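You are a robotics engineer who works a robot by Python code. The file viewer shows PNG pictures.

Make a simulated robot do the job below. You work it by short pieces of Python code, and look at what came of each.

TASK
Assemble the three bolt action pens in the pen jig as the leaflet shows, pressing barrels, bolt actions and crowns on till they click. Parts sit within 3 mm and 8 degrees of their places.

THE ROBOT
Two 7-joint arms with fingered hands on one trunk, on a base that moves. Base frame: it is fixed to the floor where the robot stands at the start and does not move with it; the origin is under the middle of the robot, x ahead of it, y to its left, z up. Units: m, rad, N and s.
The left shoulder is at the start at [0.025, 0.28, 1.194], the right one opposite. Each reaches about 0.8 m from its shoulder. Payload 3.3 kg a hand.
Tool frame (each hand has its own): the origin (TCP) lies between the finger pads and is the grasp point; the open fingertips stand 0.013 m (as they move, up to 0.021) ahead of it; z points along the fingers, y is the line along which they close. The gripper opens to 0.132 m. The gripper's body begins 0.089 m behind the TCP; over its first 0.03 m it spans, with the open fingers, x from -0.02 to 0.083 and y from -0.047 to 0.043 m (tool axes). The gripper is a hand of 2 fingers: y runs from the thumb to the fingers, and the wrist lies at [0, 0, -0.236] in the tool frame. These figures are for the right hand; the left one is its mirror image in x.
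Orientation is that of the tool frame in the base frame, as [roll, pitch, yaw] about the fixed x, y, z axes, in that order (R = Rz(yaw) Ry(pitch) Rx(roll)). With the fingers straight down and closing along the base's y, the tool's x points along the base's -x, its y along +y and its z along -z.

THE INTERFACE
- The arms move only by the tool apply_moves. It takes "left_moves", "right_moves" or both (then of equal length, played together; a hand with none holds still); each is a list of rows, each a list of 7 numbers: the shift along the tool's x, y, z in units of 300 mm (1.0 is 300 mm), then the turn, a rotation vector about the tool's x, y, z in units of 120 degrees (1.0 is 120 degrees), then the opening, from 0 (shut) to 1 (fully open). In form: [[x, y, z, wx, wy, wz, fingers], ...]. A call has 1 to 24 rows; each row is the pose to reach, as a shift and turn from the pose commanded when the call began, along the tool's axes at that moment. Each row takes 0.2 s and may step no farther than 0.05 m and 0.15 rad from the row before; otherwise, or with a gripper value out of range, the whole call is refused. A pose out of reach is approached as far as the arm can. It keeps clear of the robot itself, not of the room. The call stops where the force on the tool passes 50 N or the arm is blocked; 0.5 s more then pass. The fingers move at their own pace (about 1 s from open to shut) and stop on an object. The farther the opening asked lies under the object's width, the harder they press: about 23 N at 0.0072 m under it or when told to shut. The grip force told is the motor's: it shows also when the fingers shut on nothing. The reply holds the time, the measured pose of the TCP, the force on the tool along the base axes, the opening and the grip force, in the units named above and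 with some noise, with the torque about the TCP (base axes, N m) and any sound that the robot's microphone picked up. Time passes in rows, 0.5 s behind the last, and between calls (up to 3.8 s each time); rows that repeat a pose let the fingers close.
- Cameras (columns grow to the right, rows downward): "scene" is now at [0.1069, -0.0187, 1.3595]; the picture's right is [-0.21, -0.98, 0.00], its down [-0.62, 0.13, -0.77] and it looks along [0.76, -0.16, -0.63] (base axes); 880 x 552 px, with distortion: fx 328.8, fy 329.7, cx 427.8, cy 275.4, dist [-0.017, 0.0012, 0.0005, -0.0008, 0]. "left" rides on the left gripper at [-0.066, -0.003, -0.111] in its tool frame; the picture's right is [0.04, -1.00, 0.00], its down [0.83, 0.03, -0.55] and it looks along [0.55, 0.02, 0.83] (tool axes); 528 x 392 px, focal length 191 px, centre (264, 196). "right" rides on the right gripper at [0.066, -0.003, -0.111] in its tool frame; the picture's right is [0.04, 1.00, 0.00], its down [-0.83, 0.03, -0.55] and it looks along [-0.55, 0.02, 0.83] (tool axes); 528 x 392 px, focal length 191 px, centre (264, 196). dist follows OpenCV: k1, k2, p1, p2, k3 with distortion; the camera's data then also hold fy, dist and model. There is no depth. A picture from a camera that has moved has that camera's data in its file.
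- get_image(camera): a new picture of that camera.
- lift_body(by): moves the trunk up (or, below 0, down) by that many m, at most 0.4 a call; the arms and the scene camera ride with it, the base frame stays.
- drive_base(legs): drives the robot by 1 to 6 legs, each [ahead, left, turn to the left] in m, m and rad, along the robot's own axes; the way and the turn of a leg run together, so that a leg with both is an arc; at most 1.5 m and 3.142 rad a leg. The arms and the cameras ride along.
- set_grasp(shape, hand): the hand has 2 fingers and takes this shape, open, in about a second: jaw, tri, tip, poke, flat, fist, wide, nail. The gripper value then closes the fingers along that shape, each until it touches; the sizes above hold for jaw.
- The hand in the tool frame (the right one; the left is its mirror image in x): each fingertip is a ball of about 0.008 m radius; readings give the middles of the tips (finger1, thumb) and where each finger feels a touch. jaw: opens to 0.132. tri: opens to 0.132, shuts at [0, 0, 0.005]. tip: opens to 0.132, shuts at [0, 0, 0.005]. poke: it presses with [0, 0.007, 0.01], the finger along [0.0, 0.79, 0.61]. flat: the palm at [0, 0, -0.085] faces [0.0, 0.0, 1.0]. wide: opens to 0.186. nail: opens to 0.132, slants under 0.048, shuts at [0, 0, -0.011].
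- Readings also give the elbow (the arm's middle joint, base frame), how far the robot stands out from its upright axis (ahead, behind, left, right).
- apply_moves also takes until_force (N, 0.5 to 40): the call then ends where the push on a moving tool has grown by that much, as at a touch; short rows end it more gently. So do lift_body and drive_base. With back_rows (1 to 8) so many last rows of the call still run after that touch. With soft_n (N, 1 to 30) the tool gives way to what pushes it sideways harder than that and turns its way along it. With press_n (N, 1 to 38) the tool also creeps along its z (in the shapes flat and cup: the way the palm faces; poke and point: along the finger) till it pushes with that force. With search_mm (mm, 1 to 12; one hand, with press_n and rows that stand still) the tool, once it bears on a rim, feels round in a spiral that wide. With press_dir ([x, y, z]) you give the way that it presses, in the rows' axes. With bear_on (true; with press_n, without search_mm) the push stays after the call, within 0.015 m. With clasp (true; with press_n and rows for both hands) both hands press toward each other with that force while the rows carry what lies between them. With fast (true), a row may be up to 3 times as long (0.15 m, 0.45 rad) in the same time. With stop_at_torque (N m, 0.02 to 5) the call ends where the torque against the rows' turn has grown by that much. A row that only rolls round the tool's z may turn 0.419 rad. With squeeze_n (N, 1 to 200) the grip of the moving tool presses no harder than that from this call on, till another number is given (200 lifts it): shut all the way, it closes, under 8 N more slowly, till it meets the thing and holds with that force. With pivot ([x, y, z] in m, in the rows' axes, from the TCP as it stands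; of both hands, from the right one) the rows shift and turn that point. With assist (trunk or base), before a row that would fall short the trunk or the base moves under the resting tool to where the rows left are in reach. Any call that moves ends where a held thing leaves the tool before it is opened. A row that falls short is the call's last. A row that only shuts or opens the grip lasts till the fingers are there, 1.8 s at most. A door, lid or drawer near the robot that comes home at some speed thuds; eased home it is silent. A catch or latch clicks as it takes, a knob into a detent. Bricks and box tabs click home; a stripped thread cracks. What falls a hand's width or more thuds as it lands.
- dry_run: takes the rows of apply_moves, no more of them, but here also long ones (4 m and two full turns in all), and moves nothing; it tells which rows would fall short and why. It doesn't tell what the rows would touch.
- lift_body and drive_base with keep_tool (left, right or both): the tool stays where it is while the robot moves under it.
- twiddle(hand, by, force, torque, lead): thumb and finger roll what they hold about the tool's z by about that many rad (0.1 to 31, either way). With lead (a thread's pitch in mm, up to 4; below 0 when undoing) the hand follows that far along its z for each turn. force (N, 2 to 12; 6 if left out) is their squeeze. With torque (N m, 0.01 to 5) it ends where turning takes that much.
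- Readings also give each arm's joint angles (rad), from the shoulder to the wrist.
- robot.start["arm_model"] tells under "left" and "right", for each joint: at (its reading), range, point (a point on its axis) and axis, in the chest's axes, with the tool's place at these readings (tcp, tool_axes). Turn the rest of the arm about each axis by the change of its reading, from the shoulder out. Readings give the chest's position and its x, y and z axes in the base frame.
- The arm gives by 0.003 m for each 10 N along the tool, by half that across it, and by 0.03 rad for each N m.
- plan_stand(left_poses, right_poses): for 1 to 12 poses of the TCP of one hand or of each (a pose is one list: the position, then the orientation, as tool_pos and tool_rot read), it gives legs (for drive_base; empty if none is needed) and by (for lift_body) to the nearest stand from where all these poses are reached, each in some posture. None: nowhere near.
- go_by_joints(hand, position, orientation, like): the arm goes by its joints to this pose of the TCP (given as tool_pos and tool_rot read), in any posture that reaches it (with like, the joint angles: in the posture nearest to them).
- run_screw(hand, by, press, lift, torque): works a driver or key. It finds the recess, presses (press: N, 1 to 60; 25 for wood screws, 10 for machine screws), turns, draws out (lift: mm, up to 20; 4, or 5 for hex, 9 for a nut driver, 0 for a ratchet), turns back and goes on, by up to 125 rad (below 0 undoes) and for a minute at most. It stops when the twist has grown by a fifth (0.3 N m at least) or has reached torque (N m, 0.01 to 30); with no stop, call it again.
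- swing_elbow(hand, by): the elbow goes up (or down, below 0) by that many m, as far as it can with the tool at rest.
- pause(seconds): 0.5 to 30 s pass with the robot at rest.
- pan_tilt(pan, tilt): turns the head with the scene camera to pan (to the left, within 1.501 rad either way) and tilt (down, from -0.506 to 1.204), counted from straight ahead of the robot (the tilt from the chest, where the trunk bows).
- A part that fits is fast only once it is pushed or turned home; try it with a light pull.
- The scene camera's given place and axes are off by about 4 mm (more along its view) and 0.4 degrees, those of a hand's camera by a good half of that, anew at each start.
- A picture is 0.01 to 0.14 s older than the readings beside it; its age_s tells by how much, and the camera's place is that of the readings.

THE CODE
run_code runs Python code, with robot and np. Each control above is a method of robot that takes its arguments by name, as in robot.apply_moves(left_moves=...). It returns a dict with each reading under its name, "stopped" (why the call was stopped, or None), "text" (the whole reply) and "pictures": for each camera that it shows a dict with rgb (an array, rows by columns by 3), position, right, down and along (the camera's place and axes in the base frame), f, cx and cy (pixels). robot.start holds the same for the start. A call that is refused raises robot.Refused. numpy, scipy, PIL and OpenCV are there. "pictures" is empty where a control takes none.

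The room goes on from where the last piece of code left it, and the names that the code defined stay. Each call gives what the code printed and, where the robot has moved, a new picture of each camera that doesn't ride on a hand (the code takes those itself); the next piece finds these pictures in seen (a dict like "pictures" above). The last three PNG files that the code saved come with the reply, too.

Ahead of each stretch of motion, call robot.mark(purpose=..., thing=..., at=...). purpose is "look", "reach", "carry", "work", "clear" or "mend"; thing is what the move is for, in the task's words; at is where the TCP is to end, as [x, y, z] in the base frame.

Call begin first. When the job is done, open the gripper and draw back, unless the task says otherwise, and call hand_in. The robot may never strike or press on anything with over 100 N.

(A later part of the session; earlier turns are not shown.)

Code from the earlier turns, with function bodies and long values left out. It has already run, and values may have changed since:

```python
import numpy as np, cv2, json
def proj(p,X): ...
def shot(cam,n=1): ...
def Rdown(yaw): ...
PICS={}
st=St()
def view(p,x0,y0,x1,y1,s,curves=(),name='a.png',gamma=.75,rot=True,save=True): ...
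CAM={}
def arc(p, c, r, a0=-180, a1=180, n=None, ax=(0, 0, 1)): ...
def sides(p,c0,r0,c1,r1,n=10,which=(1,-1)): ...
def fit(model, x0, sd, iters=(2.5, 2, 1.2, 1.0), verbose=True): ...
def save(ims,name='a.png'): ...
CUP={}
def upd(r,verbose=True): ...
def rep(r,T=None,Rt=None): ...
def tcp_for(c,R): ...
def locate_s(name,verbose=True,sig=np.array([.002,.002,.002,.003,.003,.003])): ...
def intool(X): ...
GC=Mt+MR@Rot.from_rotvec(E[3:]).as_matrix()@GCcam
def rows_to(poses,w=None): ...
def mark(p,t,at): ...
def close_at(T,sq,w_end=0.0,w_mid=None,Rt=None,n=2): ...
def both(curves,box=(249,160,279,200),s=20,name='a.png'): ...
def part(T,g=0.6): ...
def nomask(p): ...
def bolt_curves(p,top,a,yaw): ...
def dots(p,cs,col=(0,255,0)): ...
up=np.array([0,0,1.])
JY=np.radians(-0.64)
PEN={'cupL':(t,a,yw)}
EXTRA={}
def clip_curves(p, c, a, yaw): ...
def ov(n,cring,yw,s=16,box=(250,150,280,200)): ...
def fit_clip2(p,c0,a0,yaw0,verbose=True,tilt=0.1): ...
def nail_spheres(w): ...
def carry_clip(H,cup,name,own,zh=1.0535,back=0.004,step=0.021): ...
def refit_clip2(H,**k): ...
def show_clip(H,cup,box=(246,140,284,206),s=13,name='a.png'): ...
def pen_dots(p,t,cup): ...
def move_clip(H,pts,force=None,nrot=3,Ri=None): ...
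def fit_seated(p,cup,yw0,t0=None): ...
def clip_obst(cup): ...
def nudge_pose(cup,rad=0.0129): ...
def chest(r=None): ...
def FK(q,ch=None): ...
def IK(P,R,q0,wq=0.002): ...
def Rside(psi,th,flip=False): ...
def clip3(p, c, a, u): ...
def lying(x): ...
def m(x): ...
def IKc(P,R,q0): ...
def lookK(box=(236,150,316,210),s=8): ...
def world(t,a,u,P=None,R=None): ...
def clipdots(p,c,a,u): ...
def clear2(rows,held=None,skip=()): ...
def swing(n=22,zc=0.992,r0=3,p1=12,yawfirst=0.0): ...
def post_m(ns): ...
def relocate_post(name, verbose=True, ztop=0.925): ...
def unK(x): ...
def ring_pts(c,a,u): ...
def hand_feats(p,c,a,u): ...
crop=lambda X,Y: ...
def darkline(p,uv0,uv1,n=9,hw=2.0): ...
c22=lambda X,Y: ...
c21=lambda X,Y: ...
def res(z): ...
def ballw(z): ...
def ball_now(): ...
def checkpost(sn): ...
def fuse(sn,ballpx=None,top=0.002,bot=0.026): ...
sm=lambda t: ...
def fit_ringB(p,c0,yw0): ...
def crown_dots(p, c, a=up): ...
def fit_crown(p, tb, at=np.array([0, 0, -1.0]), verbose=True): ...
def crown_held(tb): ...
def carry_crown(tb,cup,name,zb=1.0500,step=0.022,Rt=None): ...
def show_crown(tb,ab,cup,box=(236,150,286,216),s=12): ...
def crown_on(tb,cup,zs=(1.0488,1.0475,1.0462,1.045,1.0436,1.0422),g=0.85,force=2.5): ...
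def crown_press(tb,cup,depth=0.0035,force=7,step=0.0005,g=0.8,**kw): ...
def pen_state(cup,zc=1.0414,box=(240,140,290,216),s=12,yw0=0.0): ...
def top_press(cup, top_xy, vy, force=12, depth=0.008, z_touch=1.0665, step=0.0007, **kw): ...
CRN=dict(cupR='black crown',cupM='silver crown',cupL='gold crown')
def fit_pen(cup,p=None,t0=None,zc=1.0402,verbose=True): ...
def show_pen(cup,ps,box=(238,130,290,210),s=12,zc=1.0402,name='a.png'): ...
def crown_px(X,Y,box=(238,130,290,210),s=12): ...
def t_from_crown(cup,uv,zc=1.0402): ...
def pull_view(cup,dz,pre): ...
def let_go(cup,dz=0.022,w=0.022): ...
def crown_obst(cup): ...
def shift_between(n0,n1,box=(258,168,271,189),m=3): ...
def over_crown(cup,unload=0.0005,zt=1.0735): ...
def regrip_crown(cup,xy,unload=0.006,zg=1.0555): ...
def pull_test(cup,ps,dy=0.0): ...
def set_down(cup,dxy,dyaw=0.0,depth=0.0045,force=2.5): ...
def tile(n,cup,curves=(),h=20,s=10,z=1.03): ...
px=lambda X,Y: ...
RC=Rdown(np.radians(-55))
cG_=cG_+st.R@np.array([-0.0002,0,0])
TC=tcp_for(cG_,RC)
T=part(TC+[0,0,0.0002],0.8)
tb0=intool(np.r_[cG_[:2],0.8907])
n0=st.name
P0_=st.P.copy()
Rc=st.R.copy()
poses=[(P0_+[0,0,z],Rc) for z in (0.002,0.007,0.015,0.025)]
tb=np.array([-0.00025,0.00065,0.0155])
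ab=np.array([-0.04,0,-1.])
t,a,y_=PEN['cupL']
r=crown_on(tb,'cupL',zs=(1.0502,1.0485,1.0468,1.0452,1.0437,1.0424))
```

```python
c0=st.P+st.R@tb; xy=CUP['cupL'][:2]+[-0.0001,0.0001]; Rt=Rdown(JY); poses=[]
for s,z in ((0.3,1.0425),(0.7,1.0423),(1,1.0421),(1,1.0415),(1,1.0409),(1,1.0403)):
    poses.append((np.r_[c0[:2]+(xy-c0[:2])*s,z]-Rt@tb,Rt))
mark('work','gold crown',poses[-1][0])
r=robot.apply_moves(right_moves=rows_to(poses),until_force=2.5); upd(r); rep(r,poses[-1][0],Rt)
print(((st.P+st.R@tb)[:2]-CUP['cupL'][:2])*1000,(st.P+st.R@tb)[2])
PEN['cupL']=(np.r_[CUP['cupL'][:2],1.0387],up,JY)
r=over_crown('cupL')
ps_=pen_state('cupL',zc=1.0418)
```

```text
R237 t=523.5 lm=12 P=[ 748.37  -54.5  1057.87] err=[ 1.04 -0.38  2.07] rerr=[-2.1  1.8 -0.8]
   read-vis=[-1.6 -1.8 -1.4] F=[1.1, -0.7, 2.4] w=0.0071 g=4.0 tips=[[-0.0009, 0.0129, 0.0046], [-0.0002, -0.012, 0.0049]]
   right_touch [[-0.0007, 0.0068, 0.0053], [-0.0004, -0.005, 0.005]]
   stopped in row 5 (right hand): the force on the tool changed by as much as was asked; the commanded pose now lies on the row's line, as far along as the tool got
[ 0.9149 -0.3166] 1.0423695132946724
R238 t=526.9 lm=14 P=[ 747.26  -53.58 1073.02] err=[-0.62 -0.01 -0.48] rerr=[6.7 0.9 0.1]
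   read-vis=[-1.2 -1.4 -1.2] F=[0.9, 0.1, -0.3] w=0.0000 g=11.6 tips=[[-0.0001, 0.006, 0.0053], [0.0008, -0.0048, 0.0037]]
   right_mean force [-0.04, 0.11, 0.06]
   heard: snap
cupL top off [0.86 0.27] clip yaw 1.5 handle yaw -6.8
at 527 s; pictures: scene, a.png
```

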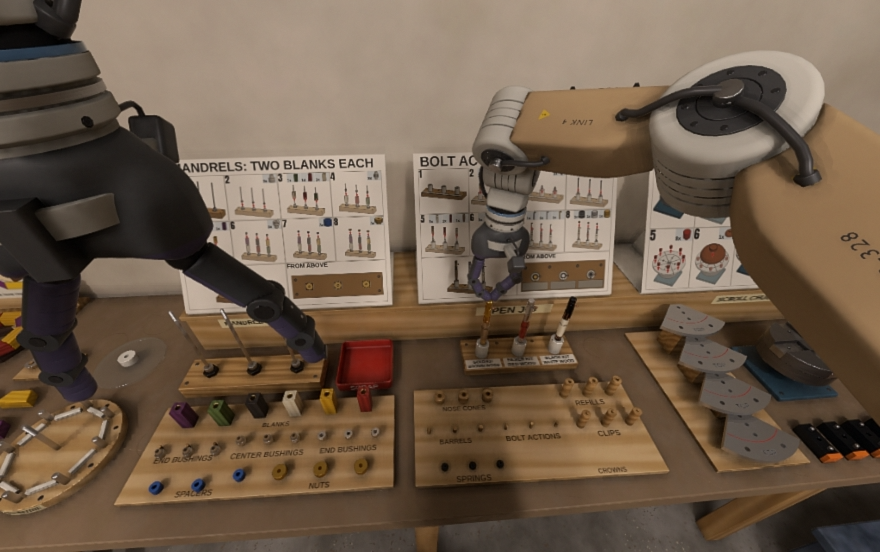

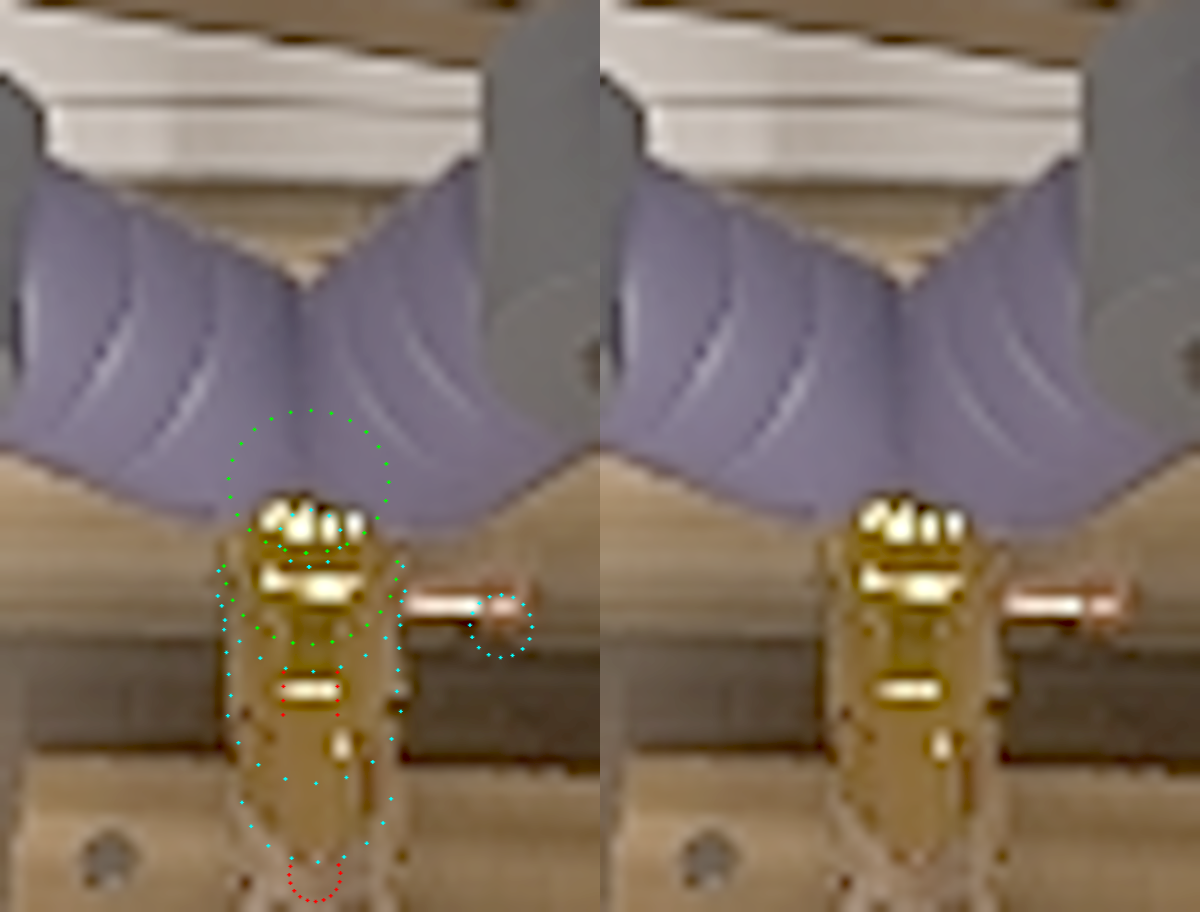

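```python
def overlay(n,cup,t,zc,yc,box,s=12):
    p=CAM[n]; a=t-np.r_[CUP[cup][:2],0.925]; a/=np.linalg.norm(a); d=clip_curves(p,t+a*0.0015,a,yc); u=np.array([-np.cos(yc),-np.sin(yc),0]); v=np.cross(a,u)
    cor=t+a*0.0012+u*0.0108+np.linspace(-0.0016,0.0016,4)[:,None]*v
    return view(p,*box,s,crown_dots(p,t+a*(zc-1.0387),a)+pen_dots(p,t,cup)+dots(p,[d['ball'],cor],(255,0,0)),save=False,gamma=.55)
box=(244,110,284,185)
t1=np.r_[CUP['cupL'][:2]+[0.0027,0.0002],1.0387]
save(np.hstack([overlay('R237','cupL',np.r_[CUP['cupL'][:2]+[0.0012,-0.0003],1.0387],1.0402,-0.03,(244,120,284,195)),overlay('R238','cupL',t1,1.0402,-0.03,box),overlay('R223','cupM',np.r_[CUP['cupM'][:2]+[0.0003,0],1.0387],1.0402,0.04,box)]))
PICS['S30']=shot('scene',8); s_=locate_s('S30'); uv=proj(s_,[np.r_[CUP['cupM'][:2],0.99]])[0].astype(int)
cur=dots(s_,[np.array([np.r_[CUP[c][:2],z] for z in (1.0523,1.0387,0.9992)]) for c in CUP],(0,255,0))
view(s_,uv[0]-60,uv[1]-38,uv[0]+62,uv[1]+35,11,cur,name='b.png',rot=False,gamma=.6)
```

```text
S30 27 rms 0.179 [-2.28  3.25  0.35  4.71  0.81 -0.66]
at 527 s; pictures: a.png, b.png
```

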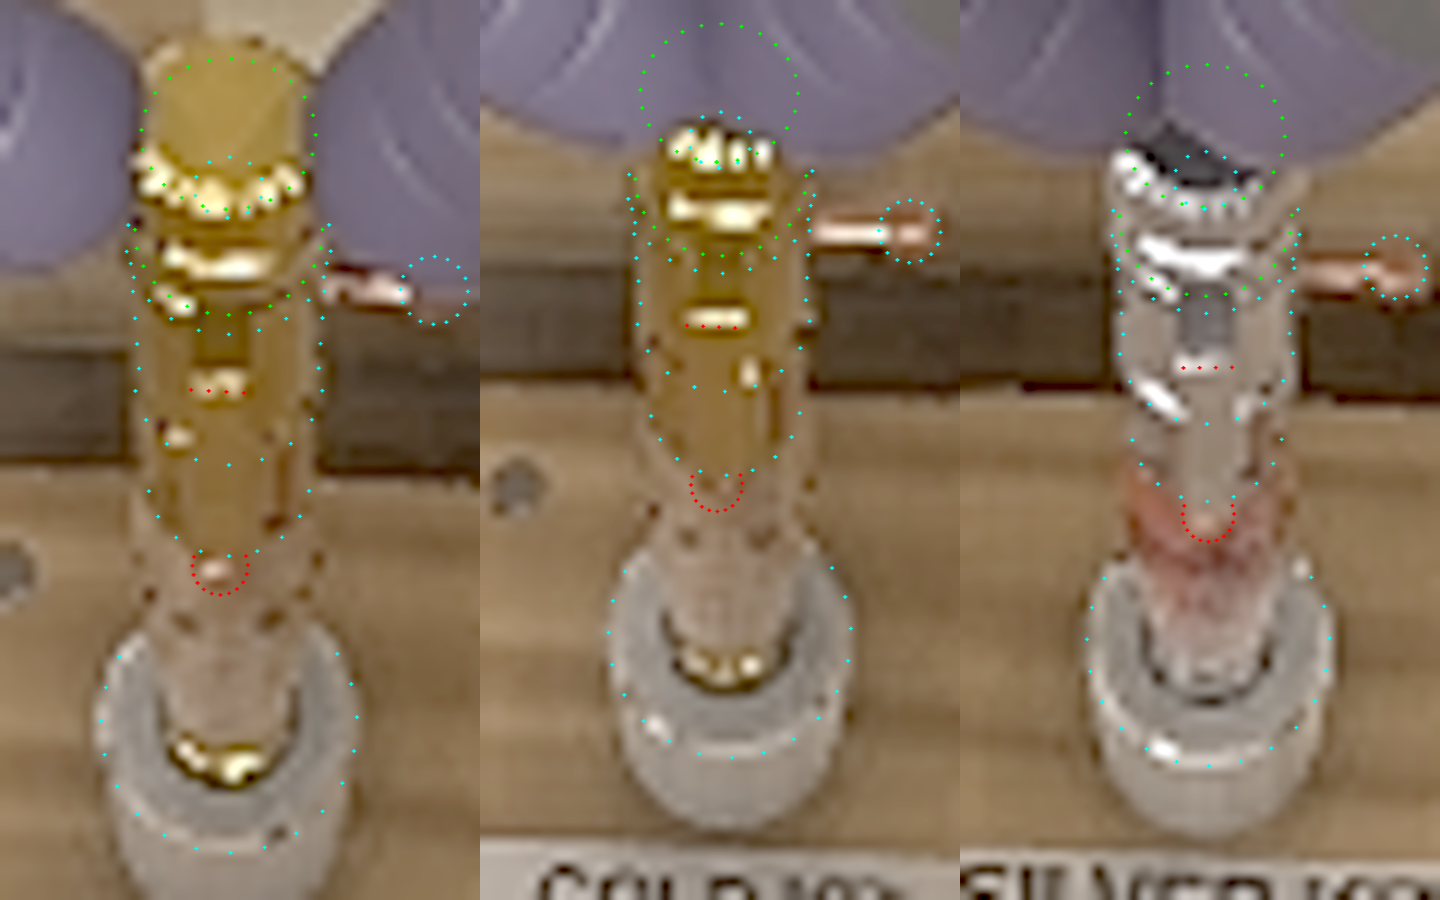

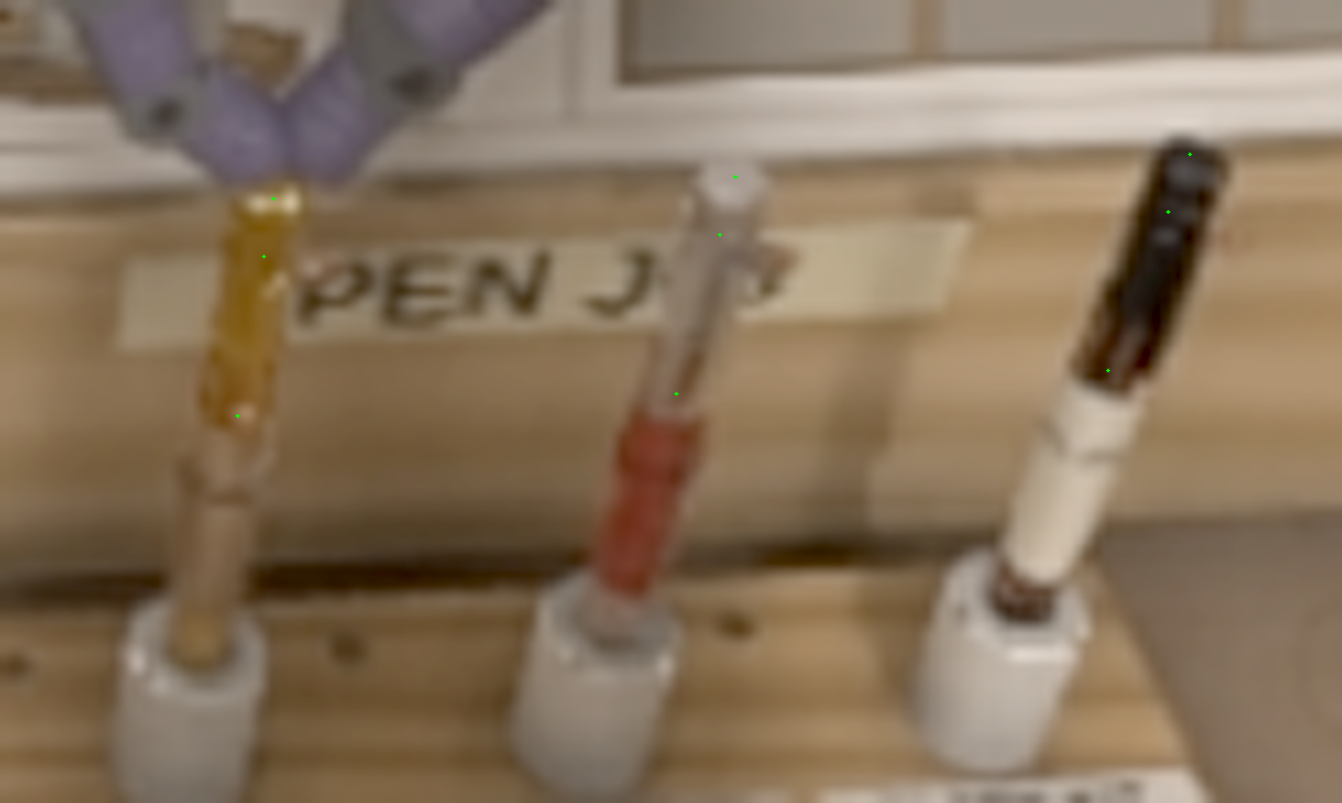

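```python
def top_press2(cup,top_xy,vy,z_touch,force=22,d_light=0.0016,depth=0.0085):
    Rt=Rdown(JY); V=(Rt@np.array([0,vy,0.]))[:2]; T0=np.array(top_xy)-V; T1=CUP[cup][:2]+[0.0001,0]-V; z0=st.P[2]; poses=[]
    poses+=[(np.r_[st.P[:2]+(T0-st.P[:2])*0.6,z0],Rt),(np.r_[T0,z0-0.0008],Rt),(np.r_[T0,(z0+z_touch)/2-0.0006],Rt),(np.r_[T0,z_touch],Rt),(np.r_[T0,z_touch-0.0008],Rt),(np.r_[T0,z_touch-d_light],Rt)]
    n=max(1,int(np.ceil(np.linalg.norm(T1-T0)/0.0011)))
    poses+=[(np.r_[T0+(T1-T0)*(i+1)/n,z_touch-d_light-0.0002*(i+1)],Rt) for i in range(n)]
    e=d_light+0.0002*n
    while e<depth and len(poses)<24:
        e+=0.00075; poses.append((np.r_[T1+np.array([-0.07,-0.01])*(e-d_light),z_touch-e],Rt))
    mark('work',CRN[cup],poses[-1][0])
    r=robot.apply_moves(right_moves=rows_to(poses),until_force=force); upd(r); rep(r); return r
r=top_press2('cupL',CUP['cupL'][:2]+[0.0030,0.0002],0.0009,1.0695,depth=0.0105)
save(np.hstack([overlay(st.name,'cupL',np.r_[CUP['cupL'][:2],1.0387],1.0402,-0.03,(244,110,284,190)),view(st.p,244,110,284,190,12,save=False,gamma=.55)]))
```

```text
R239 t=531.4 lm=13 P=[ 746.98  -53.87 1066.7 ]
   read-vis=[ 0.2 -0.7 -0.8] F=[0.3, 1.1, 19.2] w=0.0000 g=12.2 tips=[[0.0005, 0.0048, 0.002], [0.0007, -0.006, 0.0044]]
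at 532 s; pictures: scene, a.png
```

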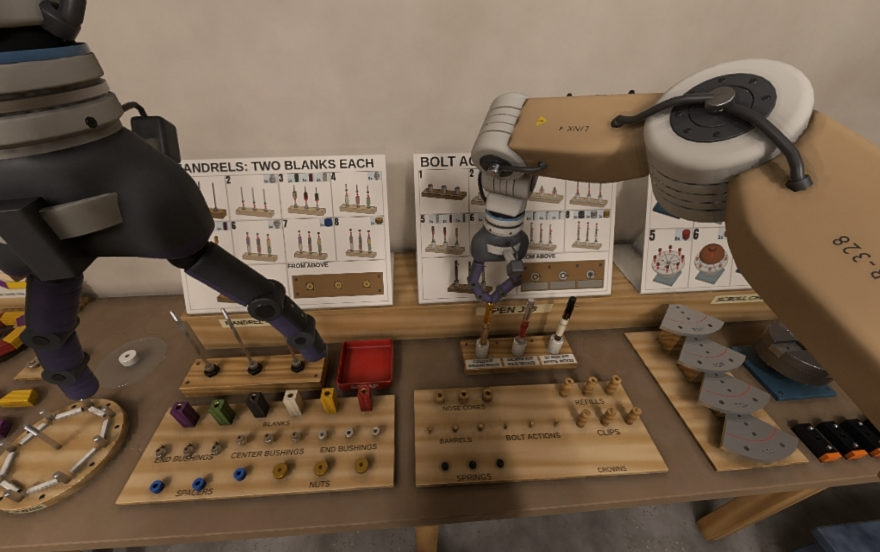

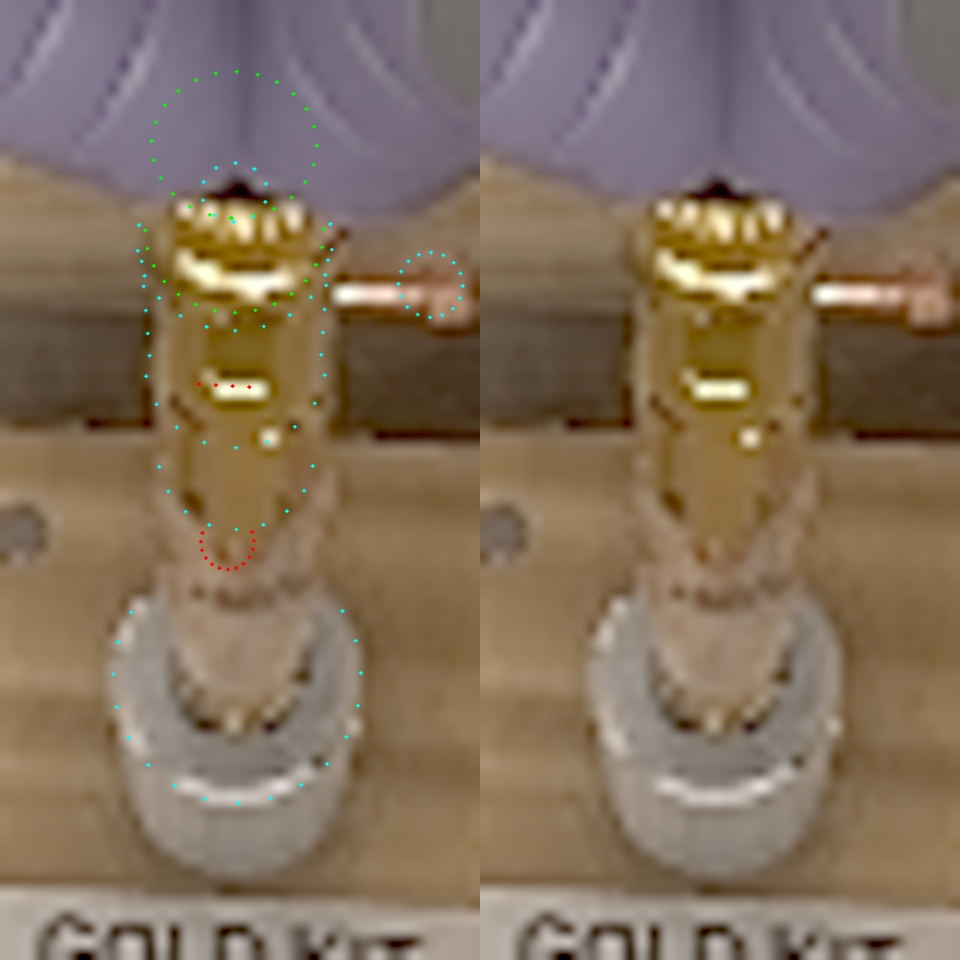

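```python
P0_=st.P.copy(); Rc=st.R.copy()
poses=[(P0_+np.r_[np.array([0.0003,0.0004])*min(1,i/2)+np.array([-0.03,-0.01])*0.0005*i,-0.0005*i],Rc) for i in range(1,6)]
r=robot.apply_moves(right_moves=rows_to(poses)); upd(r); rep(r); print(r['stopped'])
save(np.hstack([overlay(st.name,'cupL',np.r_[CUP['cupL'][:2],1.0387],1.0402,-0.03,(244,110,284,190)),view(st.p,244,110,284,190,12,save=False,gamma=.55)]))
```

```text
R240 t=532.8 lm=13 P=[ 747.59  -52.63 1066.53]
   read-vis=[-1.1 -1.3 -1.5] F=[-0.1, 0.1, 23.9] w=0.0007 g=12.1 tips=[[0.0008, 0.0056, 0.0033], [0.0007, -0.006, 0.0044]]
None
at 533 s; pictures: scene, a.png
```

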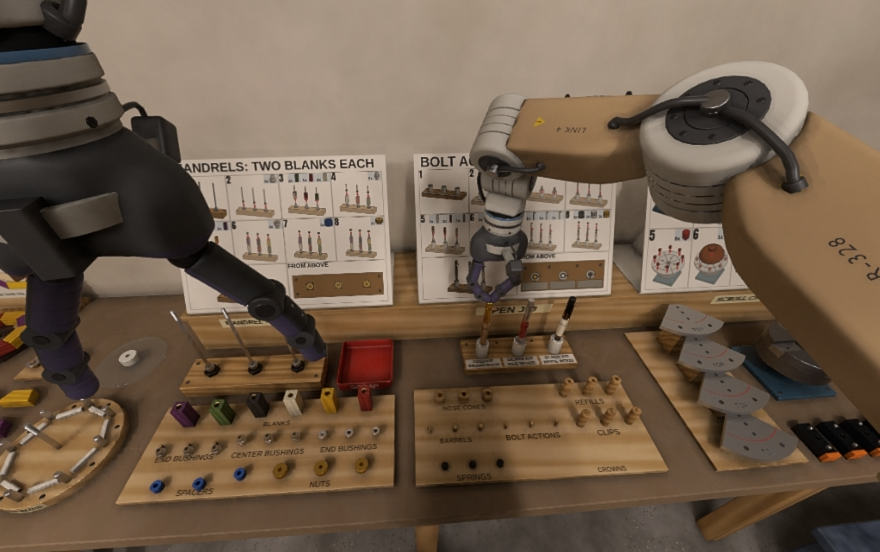

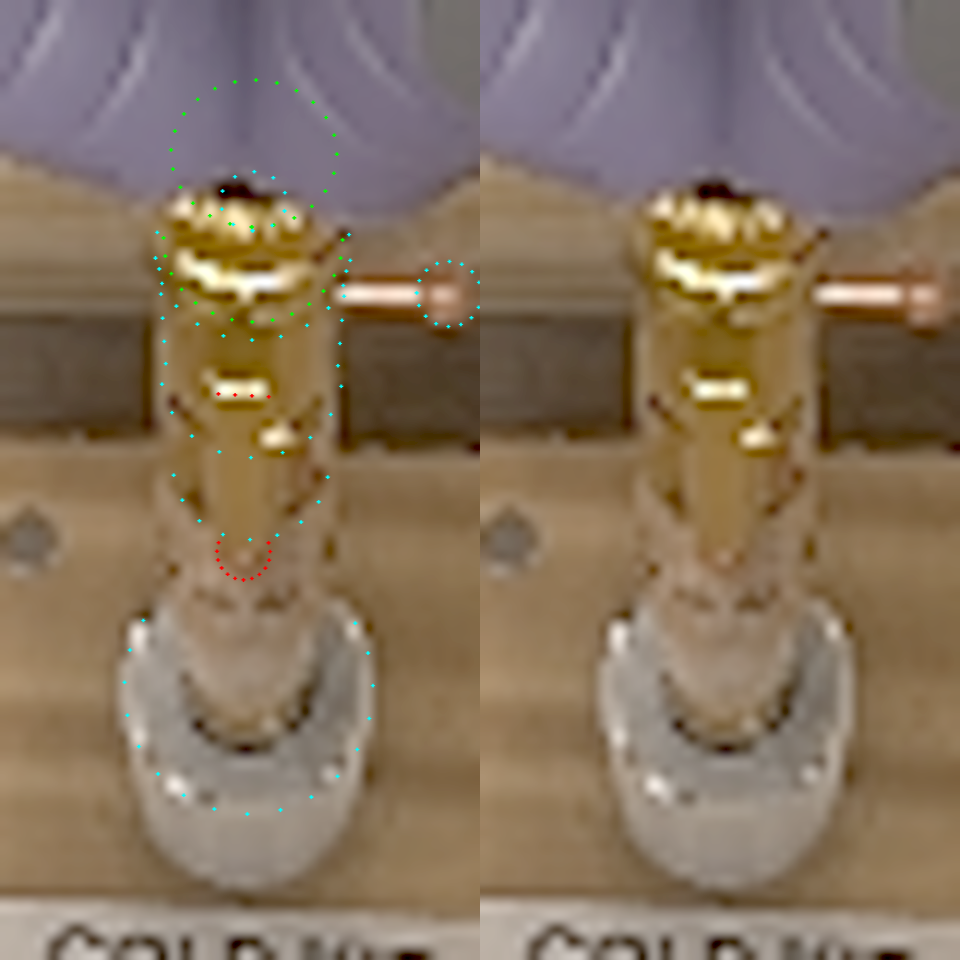

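```python
P0_=st.P.copy(); Rc=st.R.copy()
poses=[(P0_+np.r_[np.array([0.05,0.0])*min(z,0.008)+[0,-0.0004],z],Rc) for z in (0.002,0.004,0.006,0.008,0.011,0.014)]
mark('work','gold crown',st.P+[0,0,0.007])
r=robot.apply_moves(right_moves=rows_to(poses)); upd(r); rep(r); print(r['stopped'])
save(np.hstack([overlay(st.name,'cupL',np.r_[CUP['cupL'][:2],1.0387],1.0402,-0.03,(244,110,284,190)),view(st.p,244,110,284,190,12,save=False,gamma=.55)]))
```

```text
R241 t=534.6 lm=14 P=[ 747.78  -54.97 1070.39]
   read-vis=[-1.5 -0.8 -1.7] F=[-0.4, -0.2, 0.1] w=0.0001 g=12.1 tips=[[0.0002, 0.0058, 0.0037], [-0.0001, -0.0049, 0.0037]]
None
at 535 s; pictures: scene, a.png
```

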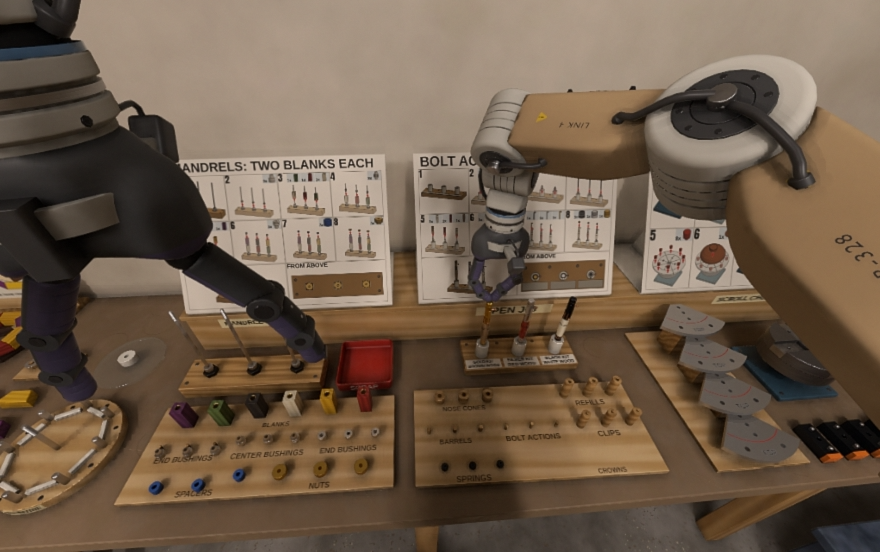

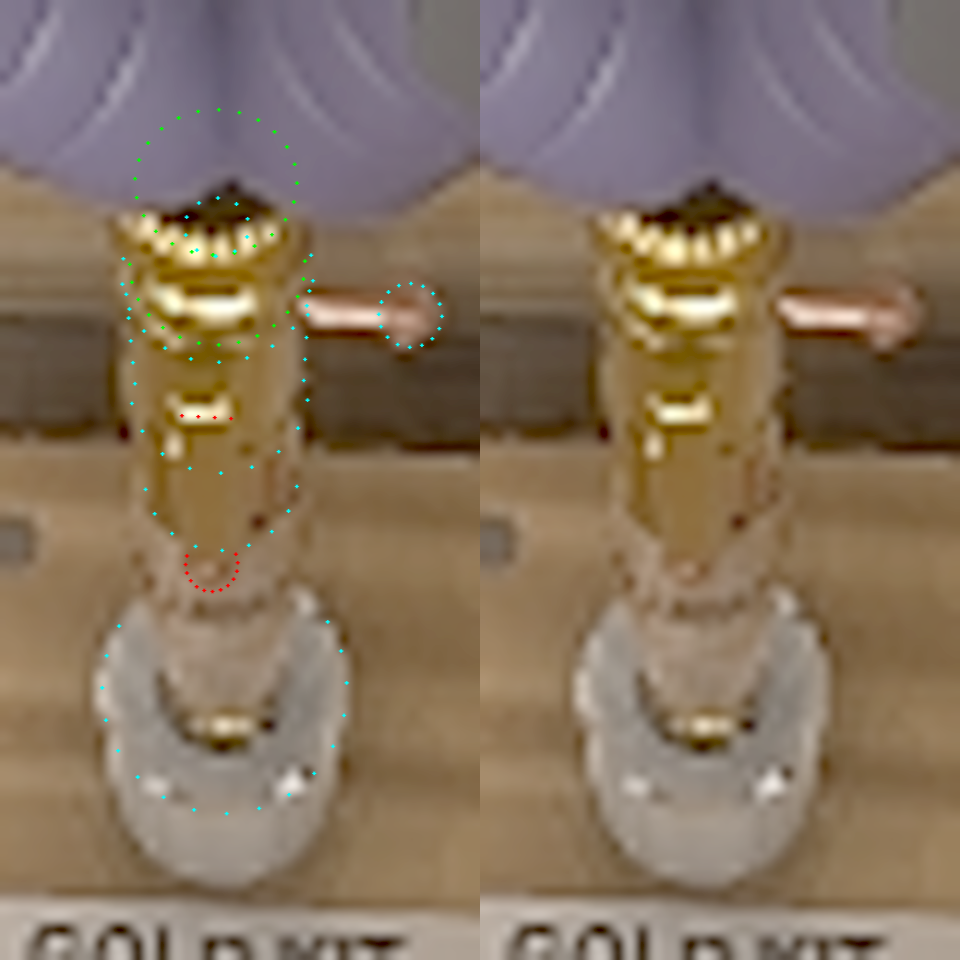

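```python
import inspect
print(st.name, st.P, st.w, GC, CRN)
ps_=fit_pen('cupL',t0=np.r_[CUP['cupL'][:2],0]); show_pen('cupL',ps_)
```

```text
R241 [ 0.7478 -0.055   1.0704] 0.0 [ 0.0001 -0.0004  0.005 ] {'cupR': 'black crown', 'cupM': 'silver crown', 'cupL': 'gold crown'}
cupL top off [0.4  0.41] clip yaw -1.0 handle yaw -1.9
at 535 s; pictures: a.png
```

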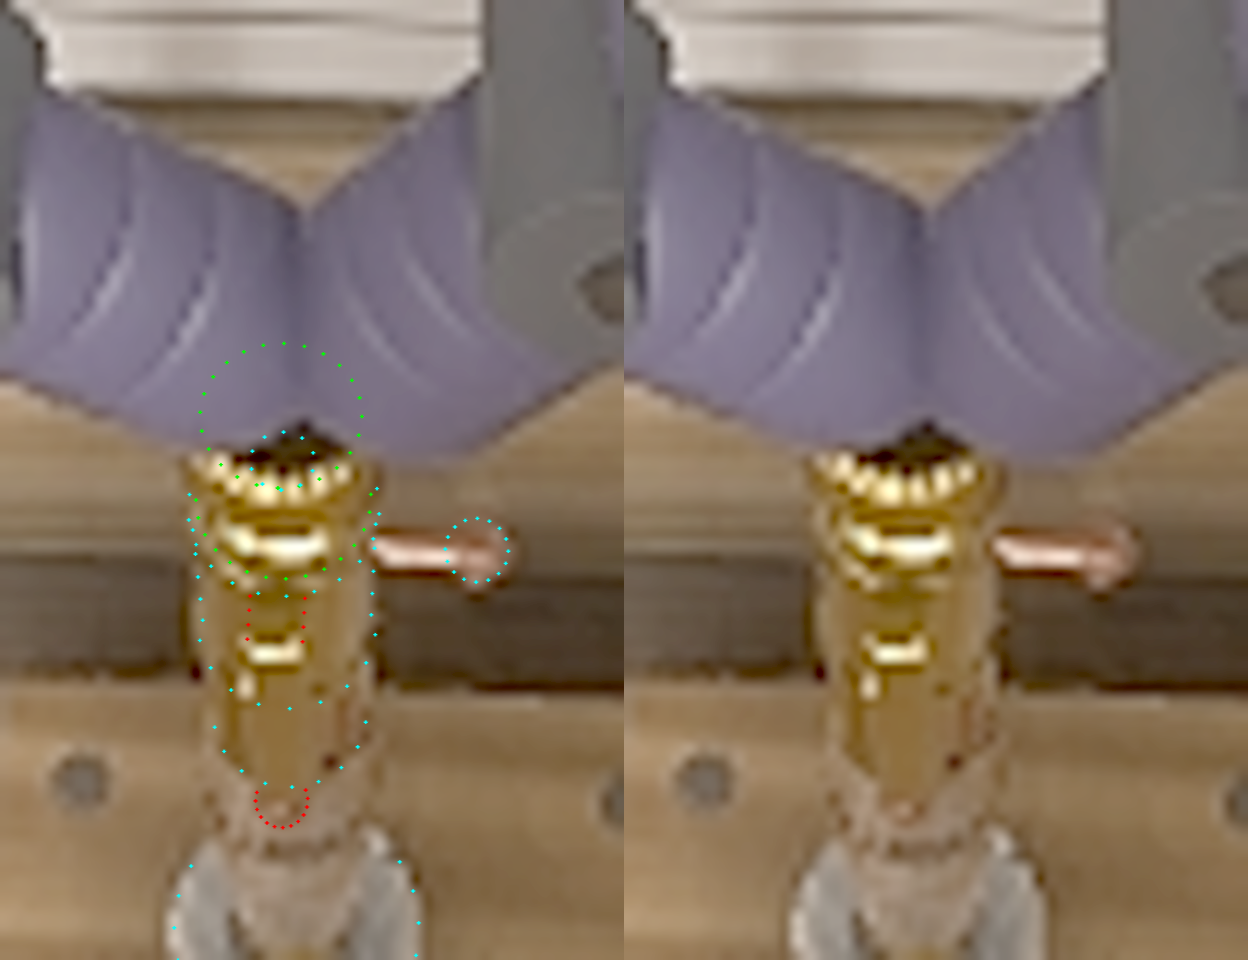

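```python
r=regrip_crown('cupL',CUP['cupL'][:2]+[0.0003,0.0004],unload=0.0045)
ps_=fit_pen('cupL',t0=np.r_[CUP['cupL'][:2],0]); show_pen('cupL',ps_,box=(238,120,290,200))
```

```text
R242 t=536.8 lm=13 P=[ 747.79  -52.25 1054.8 ] err=[-0.29  0.55 -0.7 ] rerr=[-2.7  3.4  0.7]
   read-vis=[-0.1 -1.7 -1.8] F=[-0.4, -0.4, 0.0] w=0.0220 g=0.0 tips=[[0.0002, 0.019, 0.005], [0.0, -0.0192, 0.0043]]
cupL top off [0.64 0.55] clip yaw -1.5 handle yaw -3.4
at 537 s; pictures: scene, a.png
```

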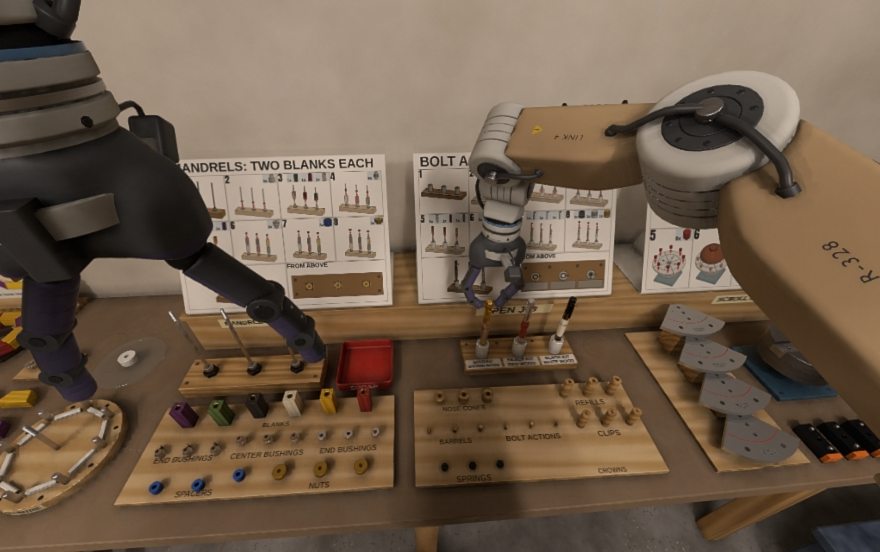

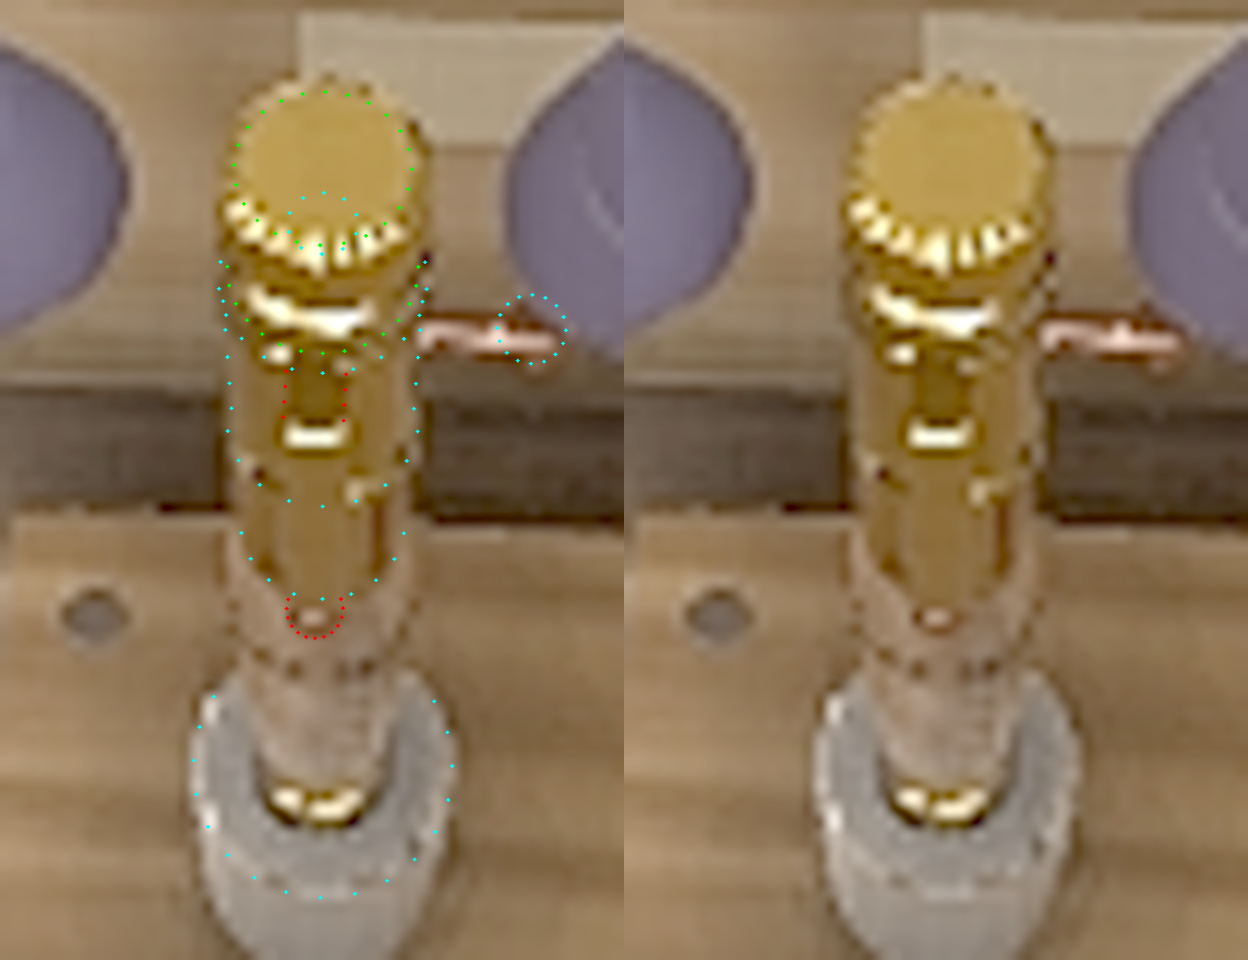

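```python
r=pull_test('cupL',ps_)
```

```text
R243 t=538.9 lm=12 P=[ 747.62  -53.54 1057.27] err=[-0.16 -0.34 -0.54] rerr=[ 6.3 -5.5  0.7]
   read-vis=[-0.3 -1.1 -1. ] F=[-0.3, -0.2, -0.5] w=0.0092 g=3.6 tips=[[0.0004, 0.0122, 0.005], [0.0005, -0.0124, 0.0049]]
   right_mean force [-0.05, -0.27, -0.91]
   right_touch [[0.0, 0.0054, 0.0053], [0.0006, -0.0061, 0.0049]]
None
grip off axis [-0.135  -0.3105]
at 539 s; pictures: scene, a.png
```

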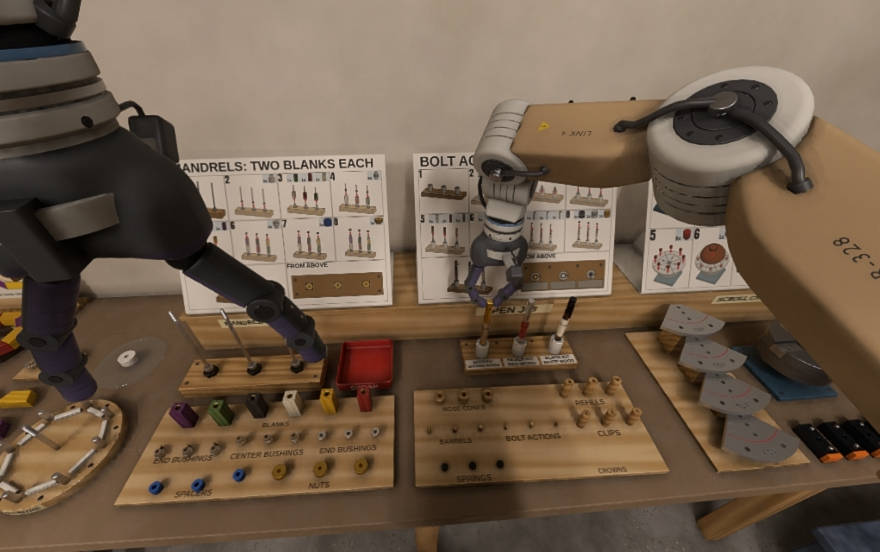

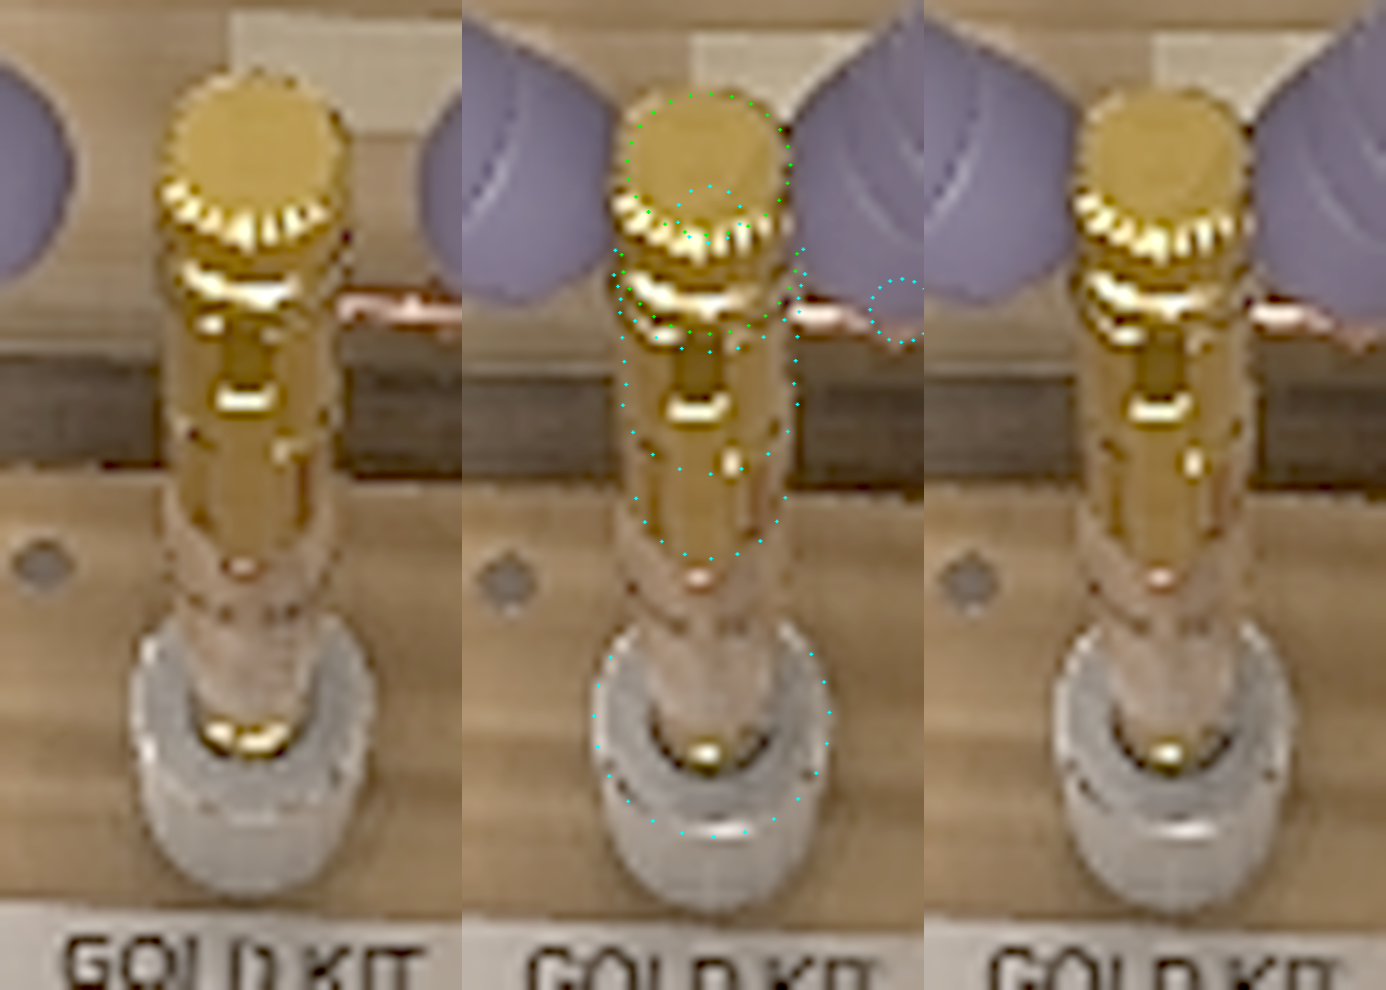

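```python
p=st.p; q=nomask(p); cup='cupL'
def fit_held(cup,dz0):
    p=st.p; q=nomask(p)
    def un(x):
        t=np.r_[x[:2],1.0387+dz0+x[4]]; a=t-np.r_[CUP[cup][:2],0.925]; return t,a/np.linalg.norm(a)
    def m(x):
        t,a=un(x); d=clip_curves(q,t+a*0.0015,a,x[2]); cs=bolt_curves(q,t,a,x[3])
        return [(q,arc(q,t+a*(0.0015+0.0121),0.0053,110,250,12,ax=a)),(q,d['ball']),(q,d['tab'][0]),(q,d['tab'][1])]+[(q,s_) for s_ in sides(q,t-a*0.018,0.0063,t-a*0.002,0.0063,6)]
    c=st.P+st.R@GC
    x=fit(m,[c[0],c[1],0,JY,0],[.0015,.0015,.08,.08,.0005],iters=(2,1.5,1,1),verbose=False); t,a=un(x)
    print(((t[:2]-CUP[cup][:2])*1000).round(2),t[2],np.degrees(x[2]))
    return t,a,x[2]
t,a,yc=fit_held('cupL',0.0025)
d=clip_curves(p,t+a*0.0015,a,yc)
both(crown_dots(p,t+a*0.0015,a)+pen_dots(p,t,cup)+dots(p,[d['ball']]+d['tab'],(255,0,0)),box=(238,120,290,200),s=12)
```

```text
[0.46 0.42] 1.0410707570999937 2.198645147283951
at 539 s; pictures: a.png
```

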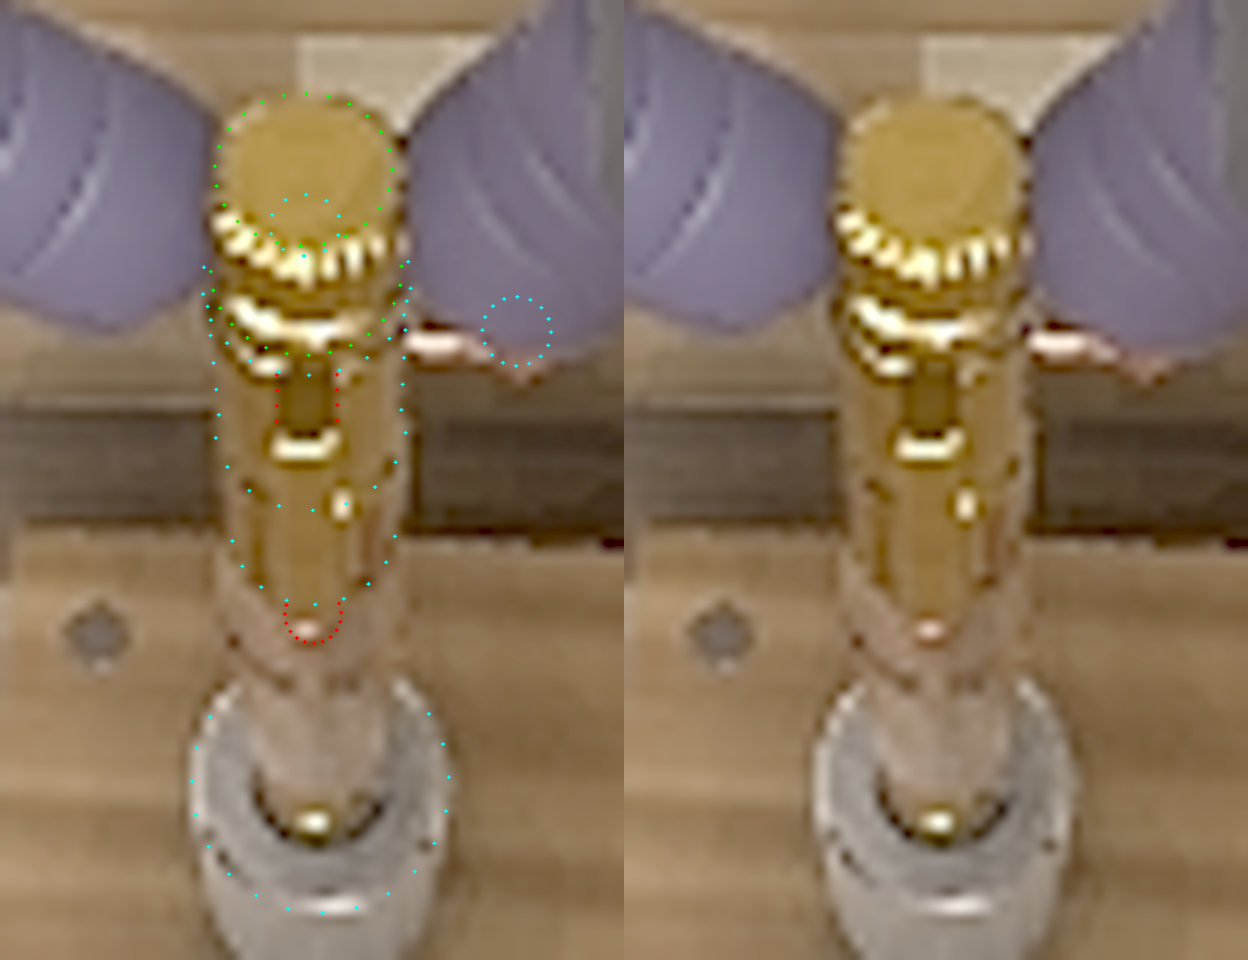

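```python
r=set_down('cupL',[-0.0002,-0.0001],0.0)
t,a,yc=fit_held('cupL',0.0)
d=clip_curves(st.p,t+a*0.0015,a,yc)
both(crown_dots(st.p,t+a*0.0015,a)+pen_dots(st.p,t,cup)+dots(st.p,[d['ball']]+d['tab'],(255,0,0)),box=(238,120,290,200),s=12)
```

```text
R244 t=541.1 lm=12 P=[ 747.26  -53.81 1054.69]
   read-vis=[-0.2 -1.3 -1.4] F=[-0.5, 0.3, 2.2] w=0.0092 g=4.1 tips=[[0.0004, 0.0122, 0.005], [0.0005, -0.0124, 0.0049]]
   right_touch [[0.0003, 0.0064, 0.0046], [-0.0008, -0.0065, 0.0054]]
   stopped in row 6 (right hand): the force on the tool changed by as much as was asked; the commanded pose now lies on the row's line, as far along as the tool got
[ 0.24 -0.  ] 1.0387660921772046 1.4193042452618527
at 541 s; pictures: scene, a.png
```

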